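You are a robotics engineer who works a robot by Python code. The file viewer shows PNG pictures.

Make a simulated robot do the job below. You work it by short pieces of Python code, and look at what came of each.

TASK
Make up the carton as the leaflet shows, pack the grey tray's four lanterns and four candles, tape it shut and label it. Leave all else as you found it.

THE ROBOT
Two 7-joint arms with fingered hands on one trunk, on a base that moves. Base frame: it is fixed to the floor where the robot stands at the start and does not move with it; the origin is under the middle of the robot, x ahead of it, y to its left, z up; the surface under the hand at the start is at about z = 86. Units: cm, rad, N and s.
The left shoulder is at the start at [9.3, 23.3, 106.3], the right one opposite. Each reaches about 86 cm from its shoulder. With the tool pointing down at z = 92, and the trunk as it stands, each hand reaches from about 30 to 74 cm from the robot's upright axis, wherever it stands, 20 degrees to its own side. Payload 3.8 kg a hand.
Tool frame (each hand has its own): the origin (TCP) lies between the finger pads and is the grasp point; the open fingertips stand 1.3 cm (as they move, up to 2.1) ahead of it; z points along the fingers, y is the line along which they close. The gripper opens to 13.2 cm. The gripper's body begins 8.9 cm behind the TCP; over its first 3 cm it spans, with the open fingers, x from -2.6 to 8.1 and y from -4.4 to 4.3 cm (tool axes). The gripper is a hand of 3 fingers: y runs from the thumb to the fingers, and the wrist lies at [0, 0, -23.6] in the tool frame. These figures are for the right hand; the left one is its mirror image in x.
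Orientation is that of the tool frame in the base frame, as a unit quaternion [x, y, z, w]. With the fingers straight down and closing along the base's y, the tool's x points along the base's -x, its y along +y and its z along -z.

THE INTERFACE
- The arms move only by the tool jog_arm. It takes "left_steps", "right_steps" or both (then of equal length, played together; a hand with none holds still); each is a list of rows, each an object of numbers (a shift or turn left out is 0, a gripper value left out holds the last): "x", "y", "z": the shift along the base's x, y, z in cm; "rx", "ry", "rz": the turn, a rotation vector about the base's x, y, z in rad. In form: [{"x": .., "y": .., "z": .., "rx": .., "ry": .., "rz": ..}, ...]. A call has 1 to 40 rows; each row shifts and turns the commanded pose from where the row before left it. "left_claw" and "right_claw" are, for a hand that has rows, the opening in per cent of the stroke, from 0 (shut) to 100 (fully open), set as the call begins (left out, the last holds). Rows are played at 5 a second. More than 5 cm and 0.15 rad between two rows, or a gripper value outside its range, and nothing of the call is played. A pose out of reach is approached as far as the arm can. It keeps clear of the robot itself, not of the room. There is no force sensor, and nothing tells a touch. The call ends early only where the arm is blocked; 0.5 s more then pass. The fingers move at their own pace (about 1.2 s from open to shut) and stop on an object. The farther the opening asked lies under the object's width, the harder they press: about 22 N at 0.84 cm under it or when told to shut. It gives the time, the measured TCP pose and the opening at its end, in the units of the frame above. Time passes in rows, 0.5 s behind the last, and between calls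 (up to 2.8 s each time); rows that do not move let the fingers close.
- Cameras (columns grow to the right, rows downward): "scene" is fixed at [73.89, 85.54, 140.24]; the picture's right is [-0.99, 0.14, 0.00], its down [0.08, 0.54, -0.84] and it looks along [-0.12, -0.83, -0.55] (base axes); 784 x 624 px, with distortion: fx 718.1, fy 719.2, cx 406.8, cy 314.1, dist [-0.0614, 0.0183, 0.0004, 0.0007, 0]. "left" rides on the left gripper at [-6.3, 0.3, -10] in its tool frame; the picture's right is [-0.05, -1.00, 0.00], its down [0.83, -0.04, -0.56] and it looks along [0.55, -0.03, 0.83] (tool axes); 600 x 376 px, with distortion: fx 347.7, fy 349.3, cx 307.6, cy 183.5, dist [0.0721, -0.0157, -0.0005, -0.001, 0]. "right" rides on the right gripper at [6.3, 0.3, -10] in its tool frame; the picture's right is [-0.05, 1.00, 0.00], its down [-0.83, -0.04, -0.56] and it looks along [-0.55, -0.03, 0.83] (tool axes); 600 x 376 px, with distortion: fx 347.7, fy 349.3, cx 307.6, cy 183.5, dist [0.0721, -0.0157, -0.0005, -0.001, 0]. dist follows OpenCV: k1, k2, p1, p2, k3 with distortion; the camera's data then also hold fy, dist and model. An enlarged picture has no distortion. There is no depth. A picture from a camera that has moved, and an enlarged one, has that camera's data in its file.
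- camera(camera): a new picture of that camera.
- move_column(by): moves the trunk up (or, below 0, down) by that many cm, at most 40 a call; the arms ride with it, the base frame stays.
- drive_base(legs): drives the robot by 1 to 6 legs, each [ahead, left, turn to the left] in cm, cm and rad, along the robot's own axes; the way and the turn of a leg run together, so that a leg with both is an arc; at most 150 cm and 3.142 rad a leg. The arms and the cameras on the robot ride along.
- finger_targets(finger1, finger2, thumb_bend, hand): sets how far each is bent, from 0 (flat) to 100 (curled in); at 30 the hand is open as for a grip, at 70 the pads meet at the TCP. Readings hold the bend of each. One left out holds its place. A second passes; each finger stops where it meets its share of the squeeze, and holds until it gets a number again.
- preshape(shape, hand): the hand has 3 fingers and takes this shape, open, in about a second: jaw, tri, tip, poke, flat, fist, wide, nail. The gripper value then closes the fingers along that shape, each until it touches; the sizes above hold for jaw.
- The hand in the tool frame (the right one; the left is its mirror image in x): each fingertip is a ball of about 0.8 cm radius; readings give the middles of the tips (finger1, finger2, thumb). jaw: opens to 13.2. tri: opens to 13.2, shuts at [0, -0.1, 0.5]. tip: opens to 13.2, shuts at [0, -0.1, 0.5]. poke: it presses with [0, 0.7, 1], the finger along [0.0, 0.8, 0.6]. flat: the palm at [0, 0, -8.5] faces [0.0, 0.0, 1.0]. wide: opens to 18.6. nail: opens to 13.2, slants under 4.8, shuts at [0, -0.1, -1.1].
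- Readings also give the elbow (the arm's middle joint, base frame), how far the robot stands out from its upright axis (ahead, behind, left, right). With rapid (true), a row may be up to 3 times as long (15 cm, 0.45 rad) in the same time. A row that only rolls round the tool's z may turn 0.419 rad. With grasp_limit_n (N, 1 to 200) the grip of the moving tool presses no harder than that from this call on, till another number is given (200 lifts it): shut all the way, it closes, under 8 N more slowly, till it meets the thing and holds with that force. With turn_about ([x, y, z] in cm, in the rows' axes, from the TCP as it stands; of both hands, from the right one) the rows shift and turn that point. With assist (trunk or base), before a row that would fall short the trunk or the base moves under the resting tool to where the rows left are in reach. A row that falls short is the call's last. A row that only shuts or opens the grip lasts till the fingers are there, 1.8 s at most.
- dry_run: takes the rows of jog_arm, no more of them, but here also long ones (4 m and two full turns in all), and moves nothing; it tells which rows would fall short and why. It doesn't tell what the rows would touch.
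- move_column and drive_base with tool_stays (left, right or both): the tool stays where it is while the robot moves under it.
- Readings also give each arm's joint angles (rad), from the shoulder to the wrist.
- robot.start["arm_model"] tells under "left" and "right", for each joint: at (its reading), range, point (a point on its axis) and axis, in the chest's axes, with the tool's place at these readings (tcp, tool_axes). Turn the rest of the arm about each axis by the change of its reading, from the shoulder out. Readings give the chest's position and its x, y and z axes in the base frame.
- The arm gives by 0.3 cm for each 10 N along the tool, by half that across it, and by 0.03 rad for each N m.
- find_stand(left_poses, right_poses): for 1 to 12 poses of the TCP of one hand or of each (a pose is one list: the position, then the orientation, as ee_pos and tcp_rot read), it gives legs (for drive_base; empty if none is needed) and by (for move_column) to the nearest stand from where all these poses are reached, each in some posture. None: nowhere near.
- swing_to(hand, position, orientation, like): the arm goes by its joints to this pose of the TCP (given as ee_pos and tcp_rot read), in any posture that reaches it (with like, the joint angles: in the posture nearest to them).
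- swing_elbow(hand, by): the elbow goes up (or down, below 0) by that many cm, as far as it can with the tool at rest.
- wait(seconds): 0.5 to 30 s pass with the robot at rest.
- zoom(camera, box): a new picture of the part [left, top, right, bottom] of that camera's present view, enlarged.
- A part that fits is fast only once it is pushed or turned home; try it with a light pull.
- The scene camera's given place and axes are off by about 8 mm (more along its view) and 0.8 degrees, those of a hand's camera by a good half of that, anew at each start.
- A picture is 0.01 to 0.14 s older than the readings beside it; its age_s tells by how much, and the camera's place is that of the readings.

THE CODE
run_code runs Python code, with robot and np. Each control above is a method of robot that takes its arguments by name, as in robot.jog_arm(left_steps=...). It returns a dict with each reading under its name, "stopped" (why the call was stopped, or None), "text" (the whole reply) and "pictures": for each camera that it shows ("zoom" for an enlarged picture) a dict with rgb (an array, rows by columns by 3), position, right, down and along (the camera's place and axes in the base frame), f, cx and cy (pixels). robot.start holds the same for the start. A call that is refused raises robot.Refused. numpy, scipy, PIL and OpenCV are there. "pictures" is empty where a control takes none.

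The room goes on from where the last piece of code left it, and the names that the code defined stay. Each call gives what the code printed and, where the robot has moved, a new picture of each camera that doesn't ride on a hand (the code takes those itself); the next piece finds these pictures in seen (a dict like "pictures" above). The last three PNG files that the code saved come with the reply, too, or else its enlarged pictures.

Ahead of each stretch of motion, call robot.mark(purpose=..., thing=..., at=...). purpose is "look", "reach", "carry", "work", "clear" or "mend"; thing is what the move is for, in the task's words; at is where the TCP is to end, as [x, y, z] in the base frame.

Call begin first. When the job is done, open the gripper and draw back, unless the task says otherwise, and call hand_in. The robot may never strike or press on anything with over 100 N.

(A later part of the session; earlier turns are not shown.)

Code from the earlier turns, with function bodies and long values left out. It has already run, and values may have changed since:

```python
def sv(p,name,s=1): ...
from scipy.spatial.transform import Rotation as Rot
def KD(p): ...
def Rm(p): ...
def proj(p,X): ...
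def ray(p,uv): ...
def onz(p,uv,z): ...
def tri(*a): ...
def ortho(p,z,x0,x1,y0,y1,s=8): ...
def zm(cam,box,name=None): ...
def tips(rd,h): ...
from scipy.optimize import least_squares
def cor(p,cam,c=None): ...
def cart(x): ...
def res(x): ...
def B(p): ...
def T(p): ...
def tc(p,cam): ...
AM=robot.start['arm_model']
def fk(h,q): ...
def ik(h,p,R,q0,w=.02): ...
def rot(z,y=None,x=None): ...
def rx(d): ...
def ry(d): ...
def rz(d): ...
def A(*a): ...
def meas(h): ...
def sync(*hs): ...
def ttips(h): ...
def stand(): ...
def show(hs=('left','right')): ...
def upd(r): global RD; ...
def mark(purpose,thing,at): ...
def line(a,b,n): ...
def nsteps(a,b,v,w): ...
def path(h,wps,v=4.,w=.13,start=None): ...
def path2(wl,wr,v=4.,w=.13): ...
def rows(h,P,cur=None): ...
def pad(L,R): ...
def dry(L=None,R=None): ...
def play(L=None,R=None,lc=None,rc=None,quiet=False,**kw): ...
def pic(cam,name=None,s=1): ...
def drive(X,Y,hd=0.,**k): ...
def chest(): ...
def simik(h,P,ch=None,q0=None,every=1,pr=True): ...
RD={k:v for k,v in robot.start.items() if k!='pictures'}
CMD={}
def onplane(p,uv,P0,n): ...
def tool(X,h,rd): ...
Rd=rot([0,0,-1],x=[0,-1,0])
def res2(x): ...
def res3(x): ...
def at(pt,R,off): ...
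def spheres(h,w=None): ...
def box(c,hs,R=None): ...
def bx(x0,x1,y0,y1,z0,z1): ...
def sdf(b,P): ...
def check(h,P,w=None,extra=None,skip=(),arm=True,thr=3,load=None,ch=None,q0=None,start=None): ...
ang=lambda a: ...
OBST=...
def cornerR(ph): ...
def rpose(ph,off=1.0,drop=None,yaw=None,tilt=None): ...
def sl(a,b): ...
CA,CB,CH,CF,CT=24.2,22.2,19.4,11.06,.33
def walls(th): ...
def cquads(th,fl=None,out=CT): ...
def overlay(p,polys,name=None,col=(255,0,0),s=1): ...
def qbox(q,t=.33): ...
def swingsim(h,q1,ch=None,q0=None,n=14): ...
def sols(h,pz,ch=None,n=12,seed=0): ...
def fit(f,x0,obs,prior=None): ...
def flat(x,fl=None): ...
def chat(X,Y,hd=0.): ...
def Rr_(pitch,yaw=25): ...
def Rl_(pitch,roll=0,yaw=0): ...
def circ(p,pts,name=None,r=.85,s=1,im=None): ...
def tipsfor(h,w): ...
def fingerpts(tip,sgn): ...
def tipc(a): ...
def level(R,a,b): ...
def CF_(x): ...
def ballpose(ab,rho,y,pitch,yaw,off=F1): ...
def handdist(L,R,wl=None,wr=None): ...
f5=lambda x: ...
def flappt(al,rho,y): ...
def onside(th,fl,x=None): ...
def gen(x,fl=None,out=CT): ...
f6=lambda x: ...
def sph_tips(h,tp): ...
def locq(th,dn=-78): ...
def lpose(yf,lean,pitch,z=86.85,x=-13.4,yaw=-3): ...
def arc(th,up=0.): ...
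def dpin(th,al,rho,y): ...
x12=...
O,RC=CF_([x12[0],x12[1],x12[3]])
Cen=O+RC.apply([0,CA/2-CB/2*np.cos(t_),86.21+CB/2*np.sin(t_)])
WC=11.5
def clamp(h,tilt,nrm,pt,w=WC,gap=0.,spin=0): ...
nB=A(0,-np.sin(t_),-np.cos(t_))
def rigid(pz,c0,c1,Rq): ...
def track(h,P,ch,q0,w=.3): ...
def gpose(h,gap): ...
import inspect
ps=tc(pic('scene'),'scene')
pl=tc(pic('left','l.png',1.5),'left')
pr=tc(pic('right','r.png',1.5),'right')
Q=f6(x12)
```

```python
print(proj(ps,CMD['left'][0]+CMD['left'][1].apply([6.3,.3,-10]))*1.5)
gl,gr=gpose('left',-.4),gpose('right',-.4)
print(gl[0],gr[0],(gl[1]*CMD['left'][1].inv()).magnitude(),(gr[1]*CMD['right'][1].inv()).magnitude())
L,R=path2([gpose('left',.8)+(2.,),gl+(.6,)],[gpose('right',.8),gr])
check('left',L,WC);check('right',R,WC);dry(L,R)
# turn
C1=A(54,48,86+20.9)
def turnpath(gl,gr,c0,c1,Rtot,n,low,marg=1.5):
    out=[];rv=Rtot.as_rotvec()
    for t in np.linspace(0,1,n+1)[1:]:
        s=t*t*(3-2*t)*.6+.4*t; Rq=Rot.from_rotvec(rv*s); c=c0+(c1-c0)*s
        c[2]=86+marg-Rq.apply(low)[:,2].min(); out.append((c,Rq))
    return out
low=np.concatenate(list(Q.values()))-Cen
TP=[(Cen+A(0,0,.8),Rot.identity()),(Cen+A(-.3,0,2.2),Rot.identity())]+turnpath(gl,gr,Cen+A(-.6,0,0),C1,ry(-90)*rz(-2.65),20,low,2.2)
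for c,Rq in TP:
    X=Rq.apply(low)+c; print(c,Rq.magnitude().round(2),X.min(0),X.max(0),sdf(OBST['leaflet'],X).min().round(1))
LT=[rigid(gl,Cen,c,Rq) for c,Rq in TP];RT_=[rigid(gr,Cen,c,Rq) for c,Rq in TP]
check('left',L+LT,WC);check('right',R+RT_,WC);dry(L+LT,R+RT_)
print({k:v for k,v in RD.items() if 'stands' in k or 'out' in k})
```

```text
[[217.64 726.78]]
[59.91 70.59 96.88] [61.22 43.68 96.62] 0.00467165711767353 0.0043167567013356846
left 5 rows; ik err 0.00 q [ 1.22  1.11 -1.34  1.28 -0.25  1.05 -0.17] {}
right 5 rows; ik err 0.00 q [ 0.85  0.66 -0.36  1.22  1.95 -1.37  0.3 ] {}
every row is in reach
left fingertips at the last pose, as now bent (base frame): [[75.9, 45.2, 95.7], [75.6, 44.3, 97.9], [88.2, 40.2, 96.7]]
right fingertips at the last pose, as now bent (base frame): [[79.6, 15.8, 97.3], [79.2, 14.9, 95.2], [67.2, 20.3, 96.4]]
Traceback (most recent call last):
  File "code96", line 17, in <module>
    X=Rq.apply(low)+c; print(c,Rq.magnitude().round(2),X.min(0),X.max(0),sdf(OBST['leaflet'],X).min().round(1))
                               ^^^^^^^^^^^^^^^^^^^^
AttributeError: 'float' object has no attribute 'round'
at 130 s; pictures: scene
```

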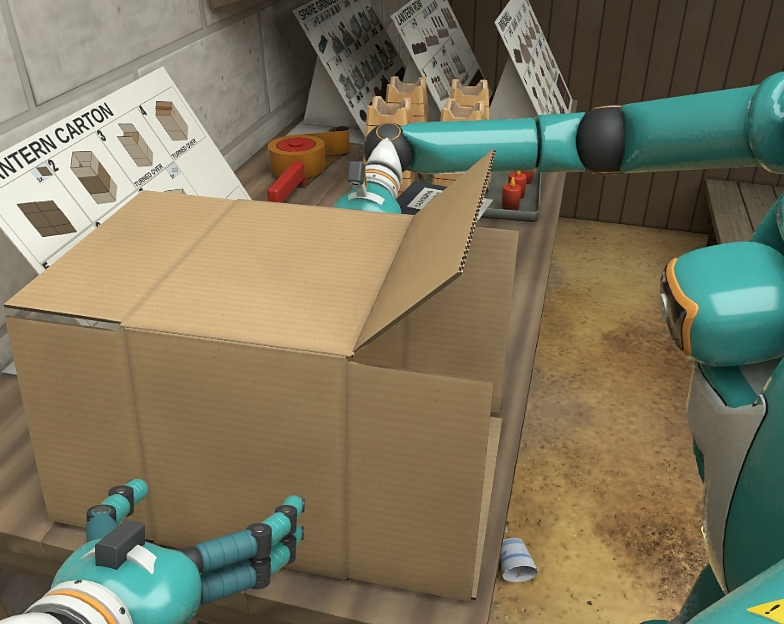

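```python
for h,uv in(('left',(120,543)),('right',(356,172))):
    p0,R0=CMD[h]; X=onplane(ps,uv,p0,R0.apply([0,1,0])) if True else 0
    print(h,R0.inv().apply(np.array(X).reshape(-1,3)-p0))
for c,Rq in TP:
    X=Rq.apply(low)+c; print(c,round(Rq.magnitude(),2),X.min(0),X.max(0),round(sdf(OBST['leaflet'],X).min(),1))
LT=[rigid(gl,Cen,c,Rq) for c,Rq in TP];RT_=[rigid(gr,Cen,c,Rq) for c,Rq in TP]
check('left',L+LT,WC);check('right',R+RT_,WC);dry(L+LT,R+RT_)
print(RD.keys())
```

```text
left [[  3.43  -0.   -12.29]]
right [[  8.58   0.   -10.47]]
[60.58 57.14 97.94] 0.0 [39.2  41.91 86.65] [ 81.94  72.39 117.07] 0.7
[60.28 57.14 99.34] 0.0 [38.9  41.91 88.05] [ 81.64  72.39 118.47] 1.7
[ 59.83  56.92 100.29] 0.04 [38.62 41.69 88.2 ] [ 81.43  72.16 118.75] 2.5
[ 59.64  56.62 101.32] 0.09 [37.96 41.41 88.2 ] [ 81.73  71.85 118.85] 3.3
[ 59.4   56.26 102.54] 0.15 [37.24 41.07 88.2 ] [ 82.02  71.47 118.86] 4.3
[ 59.13  55.84 103.87] 0.22 [36.5  40.67 88.2 ] [ 82.24  71.02 119.53] 5.5
[ 58.82  55.37 105.27] 0.3 [35.82 40.23 88.2 ] [ 82.35  70.52 122.32] 7.0
[ 58.48  54.86 106.66] 0.39 [34.7  39.76 88.2 ] [ 82.3   69.97 125.1 ] 8.7
[ 58.13  54.31 107.98] 0.49 [33.45 39.26 88.2 ] [ 82.05  69.38 127.74] 10.6
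[ 57.76  53.75 109.17] 0.58 [32.37 38.75 88.2 ] [ 81.56  68.76 130.13] 12.7
[ 57.38  53.16 110.19] 0.68 [31.51 38.22 88.2 ] [ 80.83  68.12 132.16] 15.0
[ 56.99  52.57 110.99] 0.79 [30.9 37.7 88.2] [ 79.84  67.46 133.76] 17.3
[ 56.6   51.98 111.55] 0.89 [30.56 37.17 88.2 ] [ 78.62  66.8  134.88] 19.8
[ 56.22  51.39 111.87] 0.99 [30.49 36.66 88.2 ] [ 77.2   66.14 135.51] 22.2
[ 55.85  50.82 111.94] 1.09 [30.66 36.16 88.2 ] [ 75.61  65.5  135.66] 24.1
[ 55.49  50.28 111.79] 1.18 [31.05 35.69 88.2 ] [ 73.92  64.89 135.37] 23.6
[ 55.16  49.77 111.47] 1.27 [31.61 35.24 88.2 ] [ 72.19  64.32 134.72] 22.7
[ 54.85  49.3  111.01] 1.35 [32.28 34.83 88.2 ] [ 70.48  63.79 133.8 ] 21.1
[ 54.58  48.88 110.47] 1.42 [33.01 34.45 88.2 ] [ 68.86  63.33 132.72] 19.8
[ 54.34  48.52 109.91] 1.48 [33.73 34.12 88.2 ] [ 67.41  62.94 131.6 ] 18.7
[ 54.15  48.22 109.39] 1.53 [34.37 33.84 88.2 ] [ 66.19  62.62 130.56] 17.8
[ 54.    48.   108.96] 1.57 [34.87 33.64 88.2 ] [ 65.29  62.38 129.72] 17.2
left 27 rows; ik err 0.00 q [ 0.68  1.09 -0.61  2.03 -0.81  0.34 -1.1 ] {}
right 27 rows; ik err 0.00 q [ 0.39  0.53  0.28  1.83  1.91 -1.24 -0.9 ] {}
every row is in reach
left fingertips at the last pose, as now bent (base frame): [[74.6, 36.2, 102.4], [72.2, 36.1, 102.5], [73.4, 36.0, 115.7]]
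right fingertips at the last pose, as now bent (base frame): [[63.1, 12.3, 115.4], [64.7, 10.6, 115.4], [64.0, 12.1, 102.2]]
dict_keys(['stopped', 'text', 'time_s', 'left_ee_pos', 'left_tcp_rot', 'left_width', 'left_shape', 'left_bend', 'left_fingertips', 'left_joint angles', 'left_elbow', 'right_ee_pos', 'right_tcp_rot', 'right_width', 'right_shape', 'right_bend', 'right_fingertips', 'right_joint angles', 'right_elbow', 'trunk travel left (down, up)', 'robot x, y, heading', 'stands out', 'chest position', 'chest axes', 'arm_model', "left joints allow a turn about the tool's z of", "right joints allow a turn about the tool's z of", 'right hand out of reach, approached as far as the arm can'])
at 130 s; pictures: scene
```

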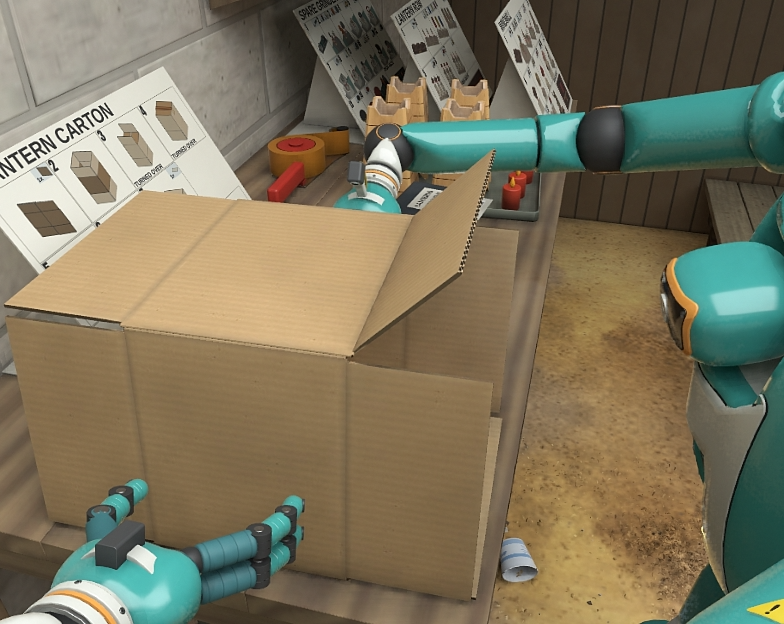

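```python
mark('reach','carton',gr[0])
play(L,R)
for h in('left','right'): print(h,ttips(h),meas(h)[0]-CMD[h][0],RD[h+'_bend'])
pic('left','l.png');pic('right','r.png');pass
```

```text
t 131.8 stopped None stand [ 7.48 54.71 -0.  ]
left [59.94 71.1  97.1 ] err [0.03 0.51 0.22] rerr [-0.03 -0.14 -0.08] w 11.5 q [ 1.45  1.12 -1.75  1.28  0.08  1.04 -0.39] elb [ 33.96 100.11 120.14]
right [61.45 43.19 96.53] err [ 0.23 -0.49 -0.09] rerr [-0.3   0.02  0.03] w 11.41 q [ 0.96  0.84 -0.7   1.22  2.27 -1.2   0.19] elb [ 32.73  11.89 106.22]
left [[53.33 70.91 95.94]
 [53.39 70.02 98.04]
 [66.48 70.84 96.93]] [0.03 0.51 0.22] [35.0, 35.0, 35.0]
right [[67.95 44.02 97.48]
 [67.93 43.22 95.18]
 [54.64 43.68 96.4 ]] [ 0.23 -0.49 -0.09] [36.0, 35.0, 35.0]
at 132 s; pictures: scene, l.png, r.png
```

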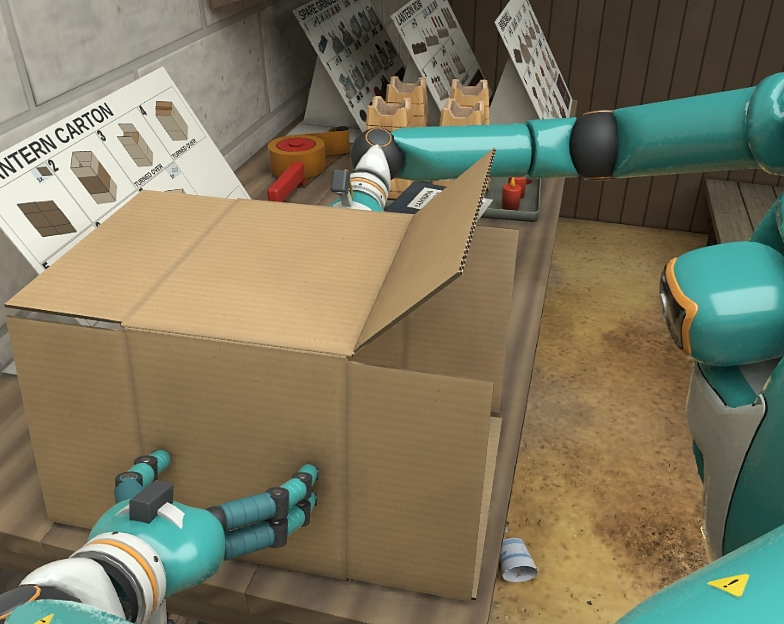

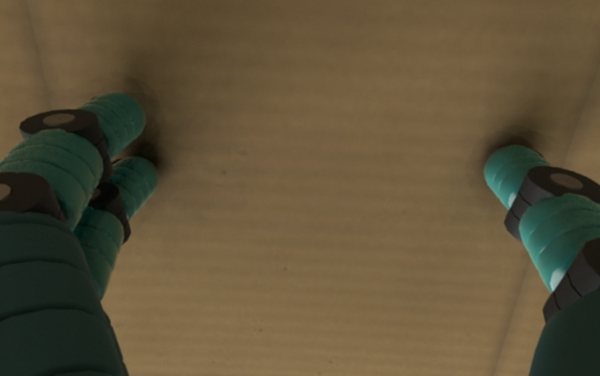

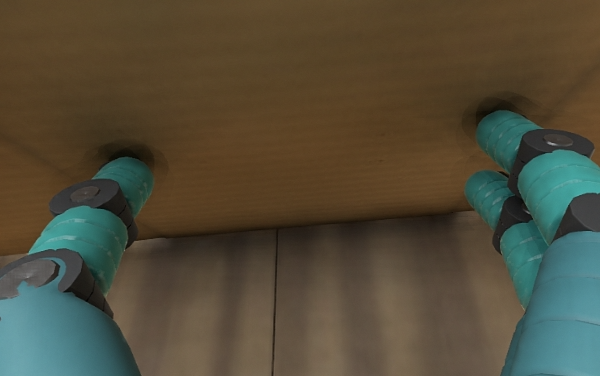

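```python
mark('carry','carton',RT_[-1][0]-A(0,0,2.2))
play(LT,RT_)
for h in('left','right'): print(h,meas(h)[0]-CMD[h][0])
ps=tc(pic('scene'),'scene'); c,Rq=TP[-1]
_=overlay(ps,[Rq.apply(v-Cen)+c for v in Q.values()],'s.png',s=1.5)
```

```text
t 136.7 stopped None stand [ 7.49 54.72 -0.  ]
left [ 54.26  61.76 109.1 ] err [0.   0.29 0.18] rerr [ 0.02 -0.03  0.08] w 11.51 q [ 0.87  1.25 -0.89  2.05 -0.03  0.24 -1.8 ] elb [ 25.65 105.98 112.44]
right [ 54.73  34.34 109.08] err [ 0.21 -0.19  0.1 ] rerr [ 0.32 -0.12 -0.21] w 11.42 q [ 0.34  0.84  0.04  1.83  2.23 -0.95 -1.08] elb [18.09  6.73 97.79]
left [0.   0.29 0.18]
right [ 0.21 -0.19  0.1 ]
at 137 s; pictures: scene, s.png
```

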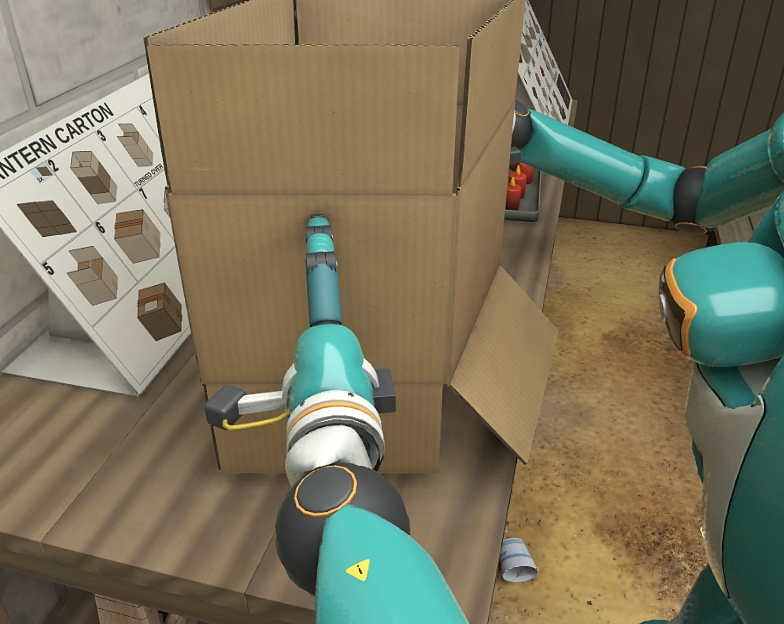

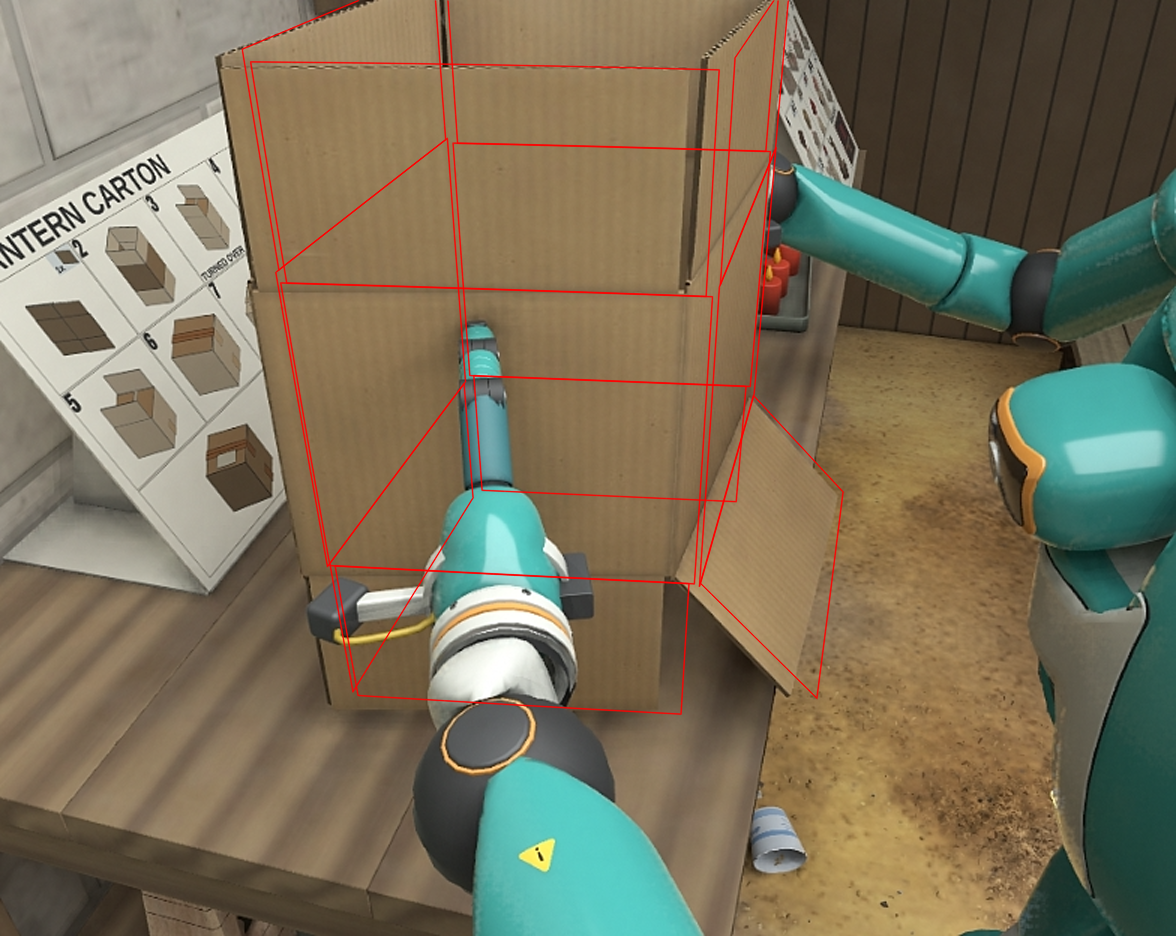

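```python
def gen2(x,fl=None,Rb=ry(-90),out=CT):
    """x = centre(3), yaw, rx, ry (deg), theta"""
    a=np.radians(x[6]); c=A(0,CA/2-CB/2*np.cos(a),CB/2*np.sin(a)); Rq=rx(x[4])*ry(x[5])*rz(x[3])*Rb
    return {k:Rq.apply(v-c)+x[:3] for k,v in cquads(x[6],fl,out).items()}
def U(u,v,s=1.5): return (A(u,v)+.5)/s-.5
obs=[(ps,'C',0,U(301,575)),(ps,'C',1,U(668,577)),(ps,'C',2,U(682,293)),(ps,'C',3,U(252,290)),(ps,'Cf',2,U(688,68)),(ps,'Af',2,U(217,54)),(ps,'Df',2,U(703,57)),(ps,'Dn',2,U(787,695)),(ps,'Dn',3,U(843,492)),(ps,'Dn',0,U(752,398)),(ps,'Cn',3,U(332,708)),(ps,'Cn',2,U(658,708))]
f7=lambda x:gen2(x,{('D','n'):-x[7]})
x13=fit(f7,A(54,48,109,0,0,0,80,45),obs)
Q=f7(x13); print({k:v[:,2].min().round(2) for k,v in Q.items() if 'n' in k})
_=overlay(ps,list(Q.values()),'s.png',s=1.5)
```

```text
fit [ 54.67  48.17 108.57  -3.86   0.7   -0.23  71.28  46.94] res [ 0.5  0.1  0.2 -0.4  0.6 -0.6 -0.4  0.1  0.1  0.3 -1.9  0.3  0.2  0.2  2.2 -0.  -0.3  2.3  0.   0.1 -0.2 -0.8 -0.6 -0.6]
{'An': np.float64(87.74), 'Bn': np.float64(87.99), 'Cn': np.float64(88.3), 'Dn': np.float64(91.07)}
at 137 s; pictures: s.png
```

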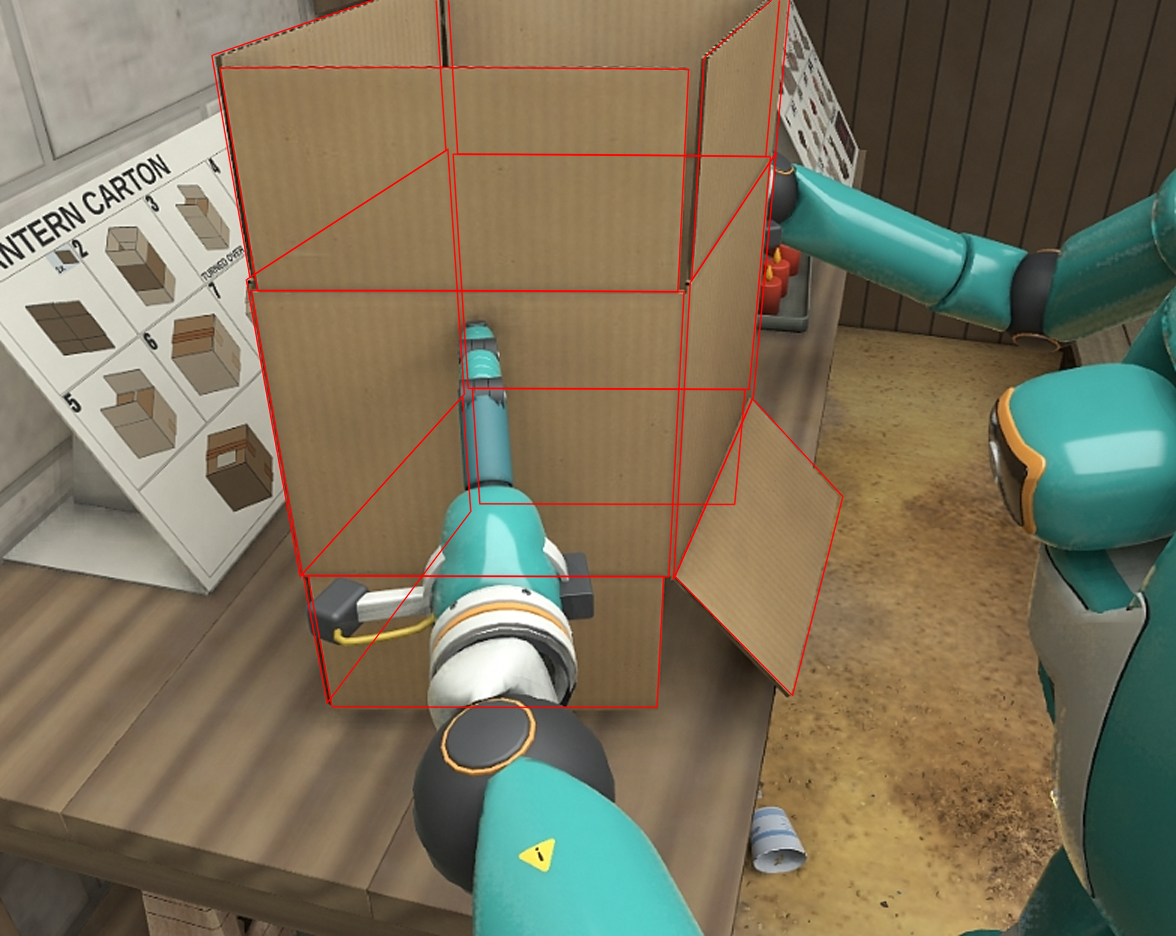

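```python
pl,Rl=CMD['left'];pr_,Rr=CMD['right']
mark('carry','carton',pr_-A(0,0,2.1))
d=A(0,0,-2.1)
L,R=path2([(pl+d,None,.7),(pl+d+A(0,.9,0),None,.3),(pl+d+A(0,4,1),None,1.6)],[(pr_+d,None),(pr_+d-A(0,.9,0),None),(pr_+d+A(0,-4,1),None)])
play(L[:3],R[:3],quiet=True)
mark('clear','carton',R[-1][0])
play(L[3:],R[3:])
ps=tc(pic('scene','s.png',1.5),'scene')
print(AM['left']['range'],RD['stands out'],chest())
```

```text
t 139.9 stopped None stand [ 7.49 54.72 -0.  ]
left [ 54.3   65.65 107.91] err [0.04 0.18 0.09] rerr [-0.03 -0.13 -0.01] w 11.49 q [ 0.76  1.3  -0.81  2.   -0.03  0.37 -1.81] elb [ 23.4  107.13 112.08]
right [ 54.82  30.63 107.85] err [ 0.31  0.1  -0.03] rerr [ 0.16  0.12 -0.13] w 11.47 q [ 0.32  0.85  0.1   1.72  2.3  -1.06 -1.16] elb [17.56  6.62 98.05]
[[-1.15192, 2.96706], [-0.40143, 2.56563], [-2.56563, 2.56563], [0.03491, 2.51327], [-2.86234, 2.86234], [-2.00713, 2.00713], [-3.00197, 3.00197]] [50.0, 28.0, 59.7, 55.1] (array([  5.92,  54.6 , 118.36]), array([[ 0.99,  0.  ,  0.12],
       [-0.  ,  1.  , -0.  ],
       [-0.12,  0.  ,  0.99]]))
at 140 s; pictures: scene, s.png
```

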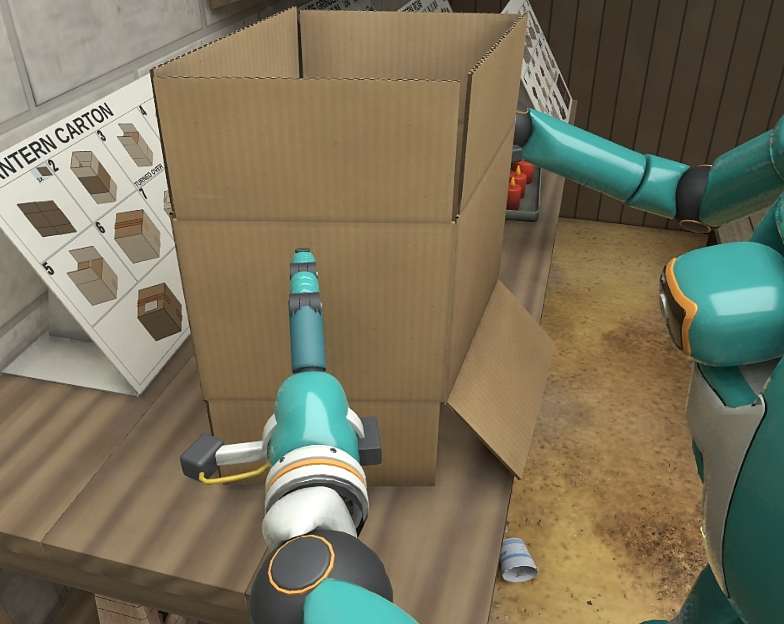

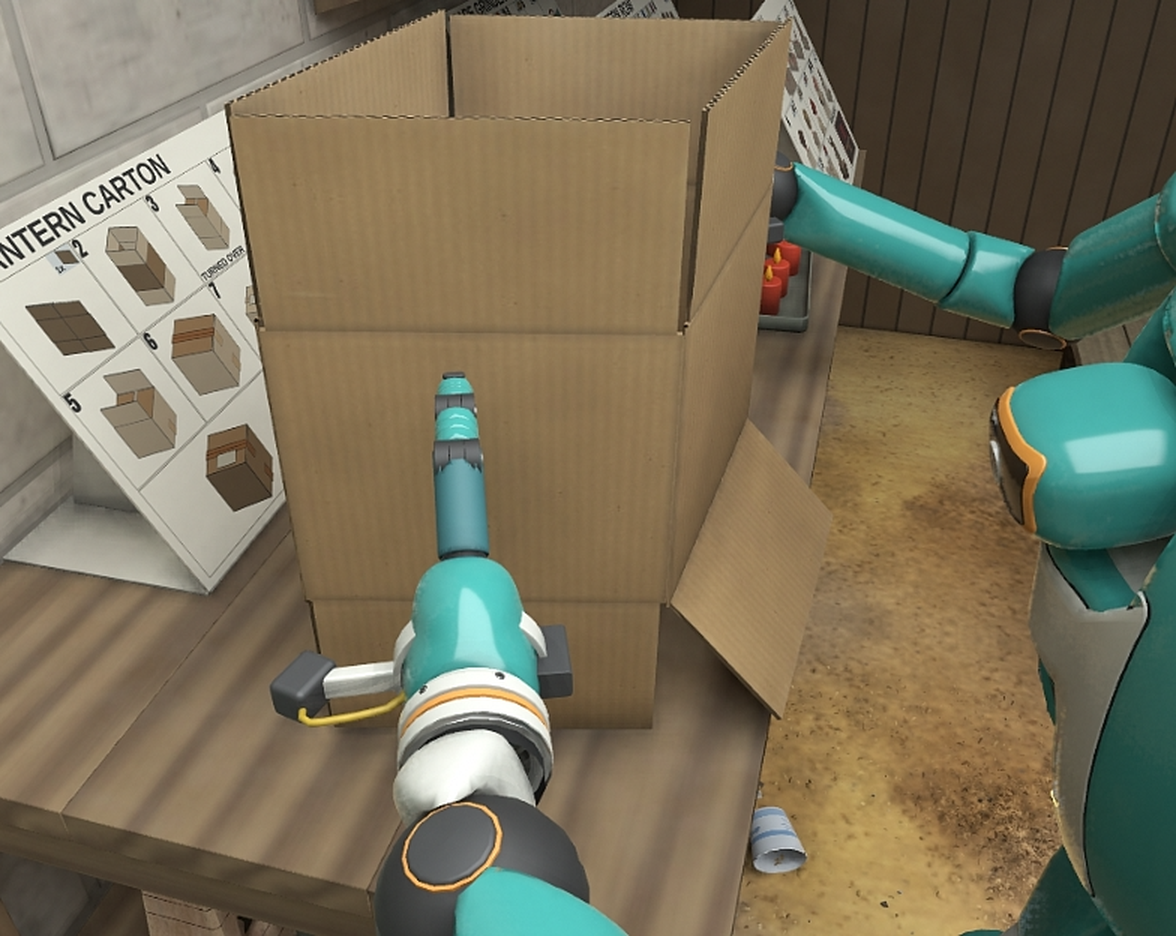

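```python
obs=[(ps,'C',0,U(304,600)),(ps,'C',1,U(664,604)),(ps,'C',2,U(681,335)),(ps,'C',3,U(262,329)),(ps,'Cf',2,U(690,121)),(ps,'Cf',3,U(233,114)),(ps,'Af',2,U(226,104)),(ps,'Af',3,U(441,10)),(ps,'Df',2,U(706,112)),(ps,'Df',3,U(791,22)),(ps,'Dn',2,U(779,719)),(ps,'Dn',3,U(832,517)),(ps,'Dn',0,U(750,420)),(ps,'Cn',3,U(334,726)),(ps,'Cn',2,U(652,727))]
x14=fit(f7,x13,obs,prior=lambda x:[(x[2]-106.55)*8])
Q=f7(x14); print({k:v[:,2].min().round(2) for k,v in Q.items() if 'n' in k})
_=overlay(ps,list(Q.values()),'s.png',s=1.5)
zm('scene',[10,120,200,360],'z.png');pass
```

```text
fit [ 54.71  48.02 106.39  -3.95   0.08  -1.15  70.89  45.31] res [ 1.1  0.   0.3 -0.4  0.9 -0.5 -0.7 -0.2  0.4  0.5 -0.3  0.7 -0.7 -0.4 -0.1  0.6  0.2 -0.3  0.5 -1.   0.3  0.3  0.2  0.6 -1.   0.  -0.3 -0.7 -0.4 -0.2 -1.3]
{'An': np.float64(85.83), 'Bn': np.float64(85.8), 'Cn': np.float64(85.86), 'Dn': np.float64(88.5)}
at 140 s; pictures: s.png, z.png
```

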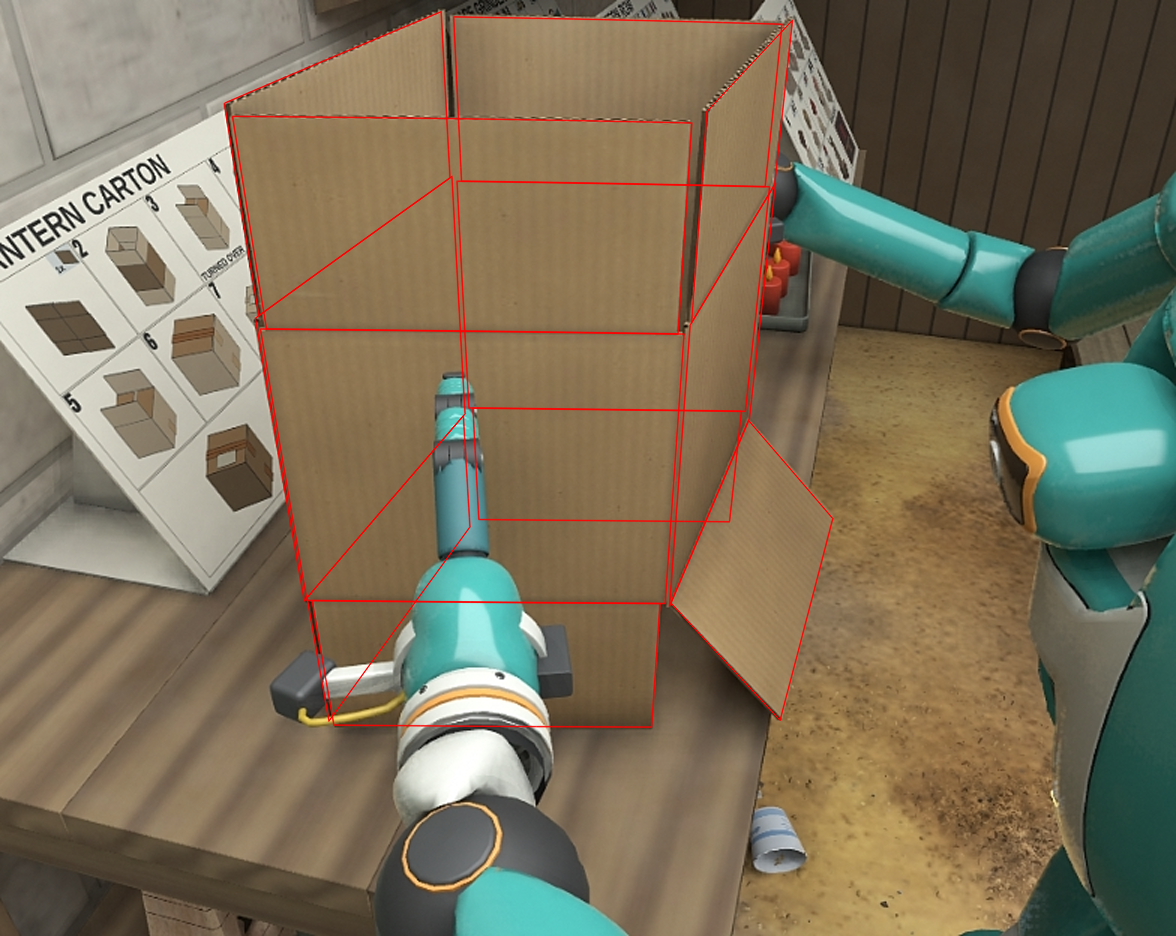

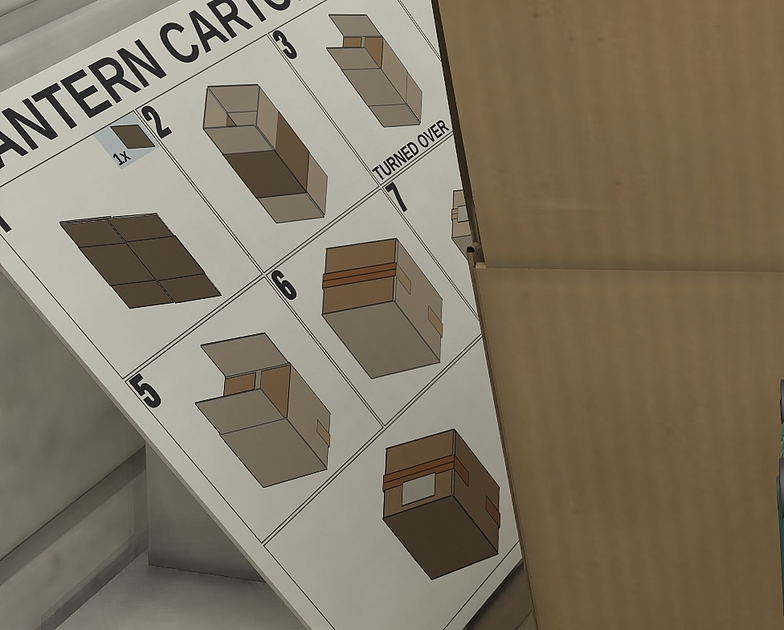

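```python
Z=A(0,0,1)
def touch(h,R,nrm,pt,w,gap=0.):
    tp=np.array(tipsfor(h,w)); d=R.apply(tp[:2])@nrm; f=tp[int(np.argmin(d))]; v=R.apply(f-tp[2]); ax=np.cross(v,nrm); ax/=np.linalg.norm(ax)
    R=Rot.from_rotvec(-ax*np.arcsin(v@nrm/np.linalg.norm(v)))*R
    return at(pt+nrm*(.8+gap),R,(f+tp[2])/2)
def inner(h,Hm,yaw,be,r,pitch,spin,w=8,gap=0,hy=0):
    sg=1 if h=='right' else -1; u=rz(yaw).apply([0,sg,0]); b=np.radians(be); f=Z*np.cos(b)+u*np.sin(b); n=-u*np.cos(b)+Z*np.sin(b)
    return touch(h,rz(yaw+hy)*rx(sg*(90-pitch))*rz(spin)*Rd,n,Hm+f*r+n*CT,w,gap)
Qi=gen2(x14,out=0); HB=Qi['Bf'][:2].mean(0); HC=Qi['Cf'][:2].mean(0); print(HB,HC); e=Qi['Bf'][0]-Qi['Bf'][1]; yB=np.degrees(np.arctan2(e[1],e[0])); print(yB)
cc=(HB+HC)/2
def sched(be):
    t=np.clip(be/75,0,1); yw=yB+(5-yB)*t; ya=x14[3]+(5-x14[3])*t; u=rz(ya).apply([0,1,0])
    return cc-u*12.1,cc+u*12.1,yw,np.interp(be,[0,90,155],[8,7.5,6.5]),np.interp(be,[0,60,90,155],[20,40,50,72])
def innerpath(h,bes,spin,gap=0):
    o=[]
    for be in bes:
        hb,hc,yw,r,p=sched(be); o.append(inner(h,hb if h=='right' else hc,yw,be,r,p,spin,gap=gap))
    return o
bes=np.arange(0,156,7.75)
for h in('left','right'):
    for spin in(0,180):
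        P=path(h,innerpath(h,[0],spin,3))+innerpath(h,bes,spin); print(h,spin,len(P),'cam',P[-21][1].apply([6.3 if h=='right' else -6.3,0,0])); 
        track(h,P,chest(),RD[h+'_joint angles']); dry(*((P,None) if h=='left' else (None,P)))
```

```text
[ 53.69  35.94 115.65] [ 55.35  60.08 115.71]
15.168916821698229
left 0 34 cam [-0.45  2.07 -5.93]
left err 0.00 maxstep 0.18 q5 [-0.13 -0.55] q6 [0.34 0.97] min|q6| 0.30 q7 [-1.55  0.99] elb [ 23.43 107.43 113.31] [ 33.95  84.09 141.86]
every row is in reach
left fingertips at the last pose, as now bent (base frame): [[64.5, 33.8, 110.5], [64.2, 31.5, 111.2], [77.4, 30.2, 110.2]]
left 180 34 cam [ 0.66 -2.02  5.93]
left err 0.00 maxstep 0.09 q5 [-0.29 -1.24] q6 [0.4 1.4] min|q6| 0.40 q7 [-1.66 -1.98] elb [ 23.34 107.05 111.34] [ 39.37  89.41 128.65]
every row is in reach
left fingertips at the last pose, as now bent (base frame): [[76.4, 27.8, 111.2], [77.3, 29.9, 110.5], [64.7, 34.1, 110.2]]
right 0 36 cam [ 0.66 -2.02 -5.93]
right err 0.01 maxstep 0.14 q5 [2.07 1.78] q6 [-1.33 -1.79] min|q6| 1.33 q7 [-1.11 -2.12] elb [20.44 11.85 94.34] [ 37.45  13.53 120.44]
every row is in reach
right fingertips at the last pose, as now bent (base frame): [[59.9, 18.1, 110.3], [60.8, 20.1, 111.1], [72.4, 13.9, 110.1]]
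right 180 34 cam [-0.45  2.07  5.93]
right err 0.00 maxstep 0.15 q5 [2.03 1.79] q6 [-1.27 -1.74] min|q6| 1.27 q7 [-0.83  0.78] elb [19.81 10.36 95.27] [ 36.95  12.81 121.09]
every row is in reach
right fingertips at the last pose, as now bent (base frame): [[73.0, 16.5, 110.9], [72.6, 14.2, 110.3], [60.0, 17.8, 110.0]]
at 140 s; pictures: scene
```

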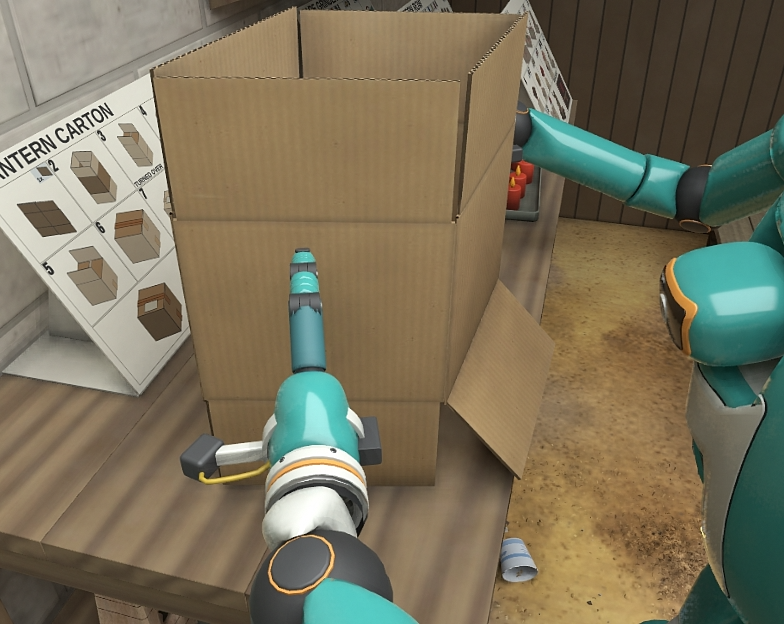

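```python
ex={k:qbox(v) for k,v in Q.items()}
pre={h:innerpath(h,[0],180,2.5)[0] for h in('left','right')}
mid={h:line(CMD[h],pre[h],2)[0] for h in pre}
L,R=path2([(mid['left'][0]+A(0,2.5,0),mid['left'][1]),pre['left']],[(mid['right'][0]-A(0,2.5,0),mid['right'][1]),pre['right']],w=.145)
check('left',L,8,ex);check('right',R,8,ex)
L2=innerpath('left',[0],180,.6)+innerpath('left',bes[:9],180); R2=innerpath('right',[0],180,.6)+innerpath('right',bes[:9],180)
exo={k:v for k,v in ex.items() if k not in('Bf','Cf')}
check('left',L+L2,8,exo);check('right',R+R2,8,exo)
mark('reach','carton short bottom flaps',R[-1][0])
play(L,R,60,60,quiet=True)
mark('work','carton short bottom flaps',R2[-1][0])
play(L2,R2)
pic('left','l.png');pic('right','r.png');pass
```

```text
left 12 rows; ik err 0.00 q [ 1.04  1.14 -0.32  1.93 -1.16  0.97 -1.91] {'Cf': (2.25, 11, 0)}
right 12 rows; ik err 0.00 q [ 1.21  1.05 -0.34  1.16  2.43 -1.79  0.51] {'Bf': (2.31, 11, 16)}
left 22 rows; ik err 0.00 q [ 1.58  0.97 -0.83  1.72 -1.2   1.15 -1.87] {'Df': (2.89, 21, 20)}
right 22 rows; ik err 0.00 q [ 1.39  1.08 -0.6   1.52  2.18 -1.51  0.78] {'Af': (2.95, 21, 12)}
t 146.0 stopped None stand [ 7.48 54.71 -0.  ]
left [ 54.44  54.32 121.25] err [-0.11  0.46  0.22] rerr [ 0.17  0.03 -0.02] w 7.87 q [ 1.76  1.07 -1.12  1.72 -1.    0.99 -1.98] elb [ 35.79  96.   129.24]
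right [ 54.52  41.94 121.11] err [-0.01 -0.22  0.08] rerr [ 0.06 -0.42 -0.73] w 8.08 q [ 1.43  1.13 -0.69  1.52  2.23 -1.46  0.74] elb [ 33.62   9.14 122.59]
at 146 s; pictures: scene, l.png, r.png
```

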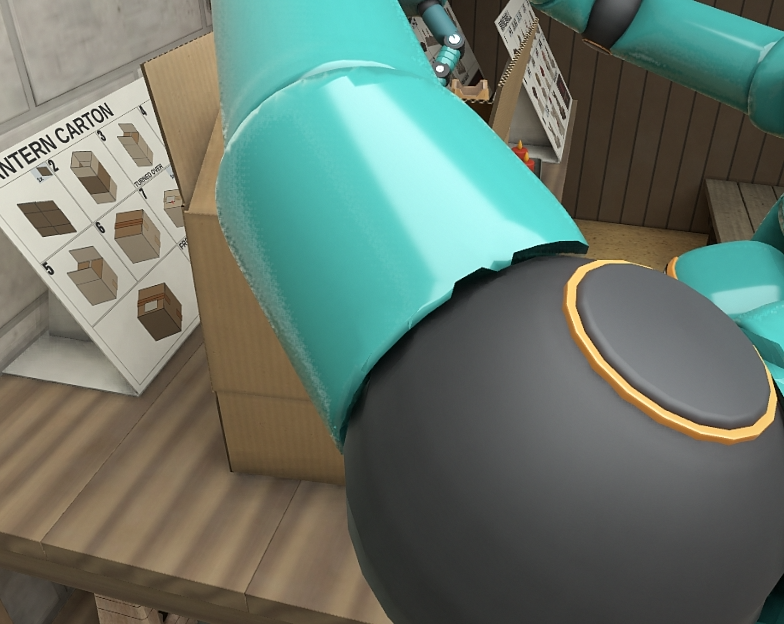

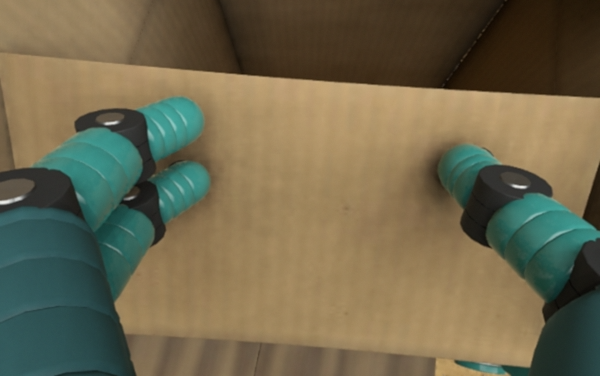

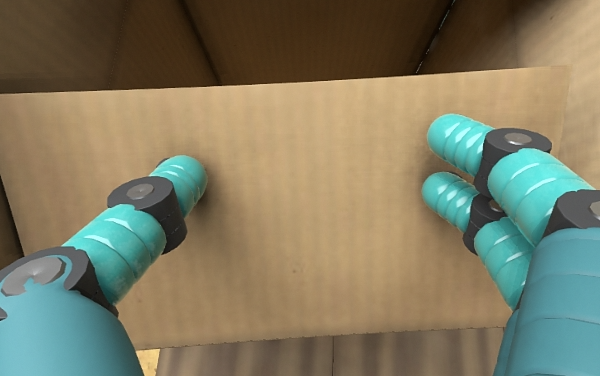

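```python
def fit2(f,x0,obs,prior=None,pr=True):
    """obs: (pic,key,i,uv) corner, or (pic,key,(i,j),uv) point on edge"""
    def r(x):
        Q=f(x); o=[]
        for p,k,i,uv in obs:
            d=np.array(ray(p,uv)).reshape(-1); d=d/np.linalg.norm(d)
            if isinstance(i,tuple):
                a,b=Q[k][i[0]],Q[k][i[1]]; n=np.cross(d,b-a); o.append((a-p['position'])@n/np.linalg.norm(n)/.15)
            else:
                v=Q[k][i]-p['position']; v=v-d*(v@d); o+=[v@p['right']/.15,v@p['down']/.15]
        return np.array(o+(list(prior(x)) if prior else []))
    s=least_squares(r,x0,loss='soft_l1')
    if pr: print('fit',s.x,'res',np.round(s.fun,1))
    return s.x
pl=tc(pic('left'),'left'); pr=tc(pic('right'),'right'); ps=tc(pic('scene'),'scene')
f11=lambda x:gen2(x,{('D','n'):-45,('B','f'):x[7],('C','f'):x[8],('A','f'):x[9],('D','f'):x[10]})
obs=[(pl,'Cf',(2,3),(2,53)),(pl,'Cf',(2,3),(245,74)),(pl,'Cf',(2,3),(598,97)),(pl,'Cf',(0,1),(128,332)),(pl,'Cf',(0,1),(440,356)),(pl,'Cf',(0,3),(14,165)),(pl,'Cf',(1,2),(583,200)),
(pr,'Bf',(2,3),(1,93)),(pr,'Bf',3,(570,66)),(pr,'Bf',(0,1),(142,349)),(pr,'Bf',(0,1),(498,327)),(pr,'Bf',(1,2),(22,255)),
(ps,'Cn',3,(231,471)),(ps,'C',0,(215,392)),(ps,'C',3,(190,213)),(ps,'Af',2,(142,64)),(ps,'Cn',(2,3),(340,482))]
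x15=fit2(f11,np.r_[x14[:7],60,60,0,0],obs,prior=lambda x:[(x[2]-106.4)*8,x[4],(x[5]+1.1),x[10]/30])
Q=f11(x15)
for p,n in((pl,'l.png'),(pr,'r.png'),(ps,'s.png')): _=overlay(p,[Q[k] for k in('Af','Bf','Cf','Df','C','Cn')],n,s=1.5)
```

```text
Traceback (most recent call last):
  File "code105", line 20, in <module>
    x15=fit2(f11,np.r_[x14[:7],60,60,0,0],obs,prior=lambda x:[(x[2]-106.4)*8,x[4],(x[5]+1.1),x[10]/30])
  File "code105", line 12, in fit2
    s=least_squares(r,x0,loss='soft_l1')
  File "code105", line 8, in r
    a,b=Q[k][i[0]],Q[k][i[1]]; n=np.cross(d,b-a); o.append((a-p['position'])@n/np.linalg.norm(n)/.15)
                                 ~~~~~~~~^^^^^^^
ValueError: incompatible dimensions for cross product
(dimension must be 2 or 3)
at 146 s; pictures: none, as the robot has not moved
```

```python
print(ray(pl,(2,53)))
def fit2(f,x0,obs,prior=None,pr=True):
    D=[np.array(ray(p,uv)[1]).reshape(-1) for p,k,i,uv in obs]; D=[d/np.linalg.norm(d) for d in D]
    def r(x):
        Q=f(x); o=[]
        for (p,k,i,uv),d in zip(obs,D):
            if isinstance(i,tuple):
                a,b=Q[k][i[0]],Q[k][i[1]]; n=np.cross(d,b-a); o.append((a-p['position'])@n/np.linalg.norm(n)/.15)
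            else:
                v=Q[k][i]-p['position']; v=v-d*(v@d); o+=[v@p['right']/.15,v@p['down']/.15]
        return np.array(o+(list(prior(x)) if prior else []))
    s=least_squares(r,x0,loss='soft_l1')
    if pr: print('fit',s.x,'res',np.round(s.fun,1))
    return s.x
x15=fit2(f11,np.r_[x14[:7],60,60,0,0],obs,prior=lambda x:[(x[2]-106.4)*8,x[4],(x[5]+1.1),x[10]/30])
Q=f11(x15)
for p,n in((pl,'l.png'),(pr,'r.png'),(ps,'s.png')): _=overlay(p,[Q[k] for k in('Af','Bf','Cf','Df','C','Cn')],n,s=1.5)
```

```text
(array([ 54.14,  57.62, 132.76]), array([ 0.69, -0.33, -0.65]))
fit [ 54.74  48.04 106.51  -0.13  -0.5   -1.52  83.38  60.23  59.5  -10.48   0.  ] res [-1.9 -2.4 -2.7  1.2  0.7 -0.3 -0.2  3.5 -0.2  1.3 -2.9 -2.4 -0.5  0.7 -0.   0.4 -1.9 -1.1 -1.  -0.  -0.2 -1.7  0.9 -0.5 -0.4  0. ]
at 146 s; pictures: l.png, r.png, s.png
```

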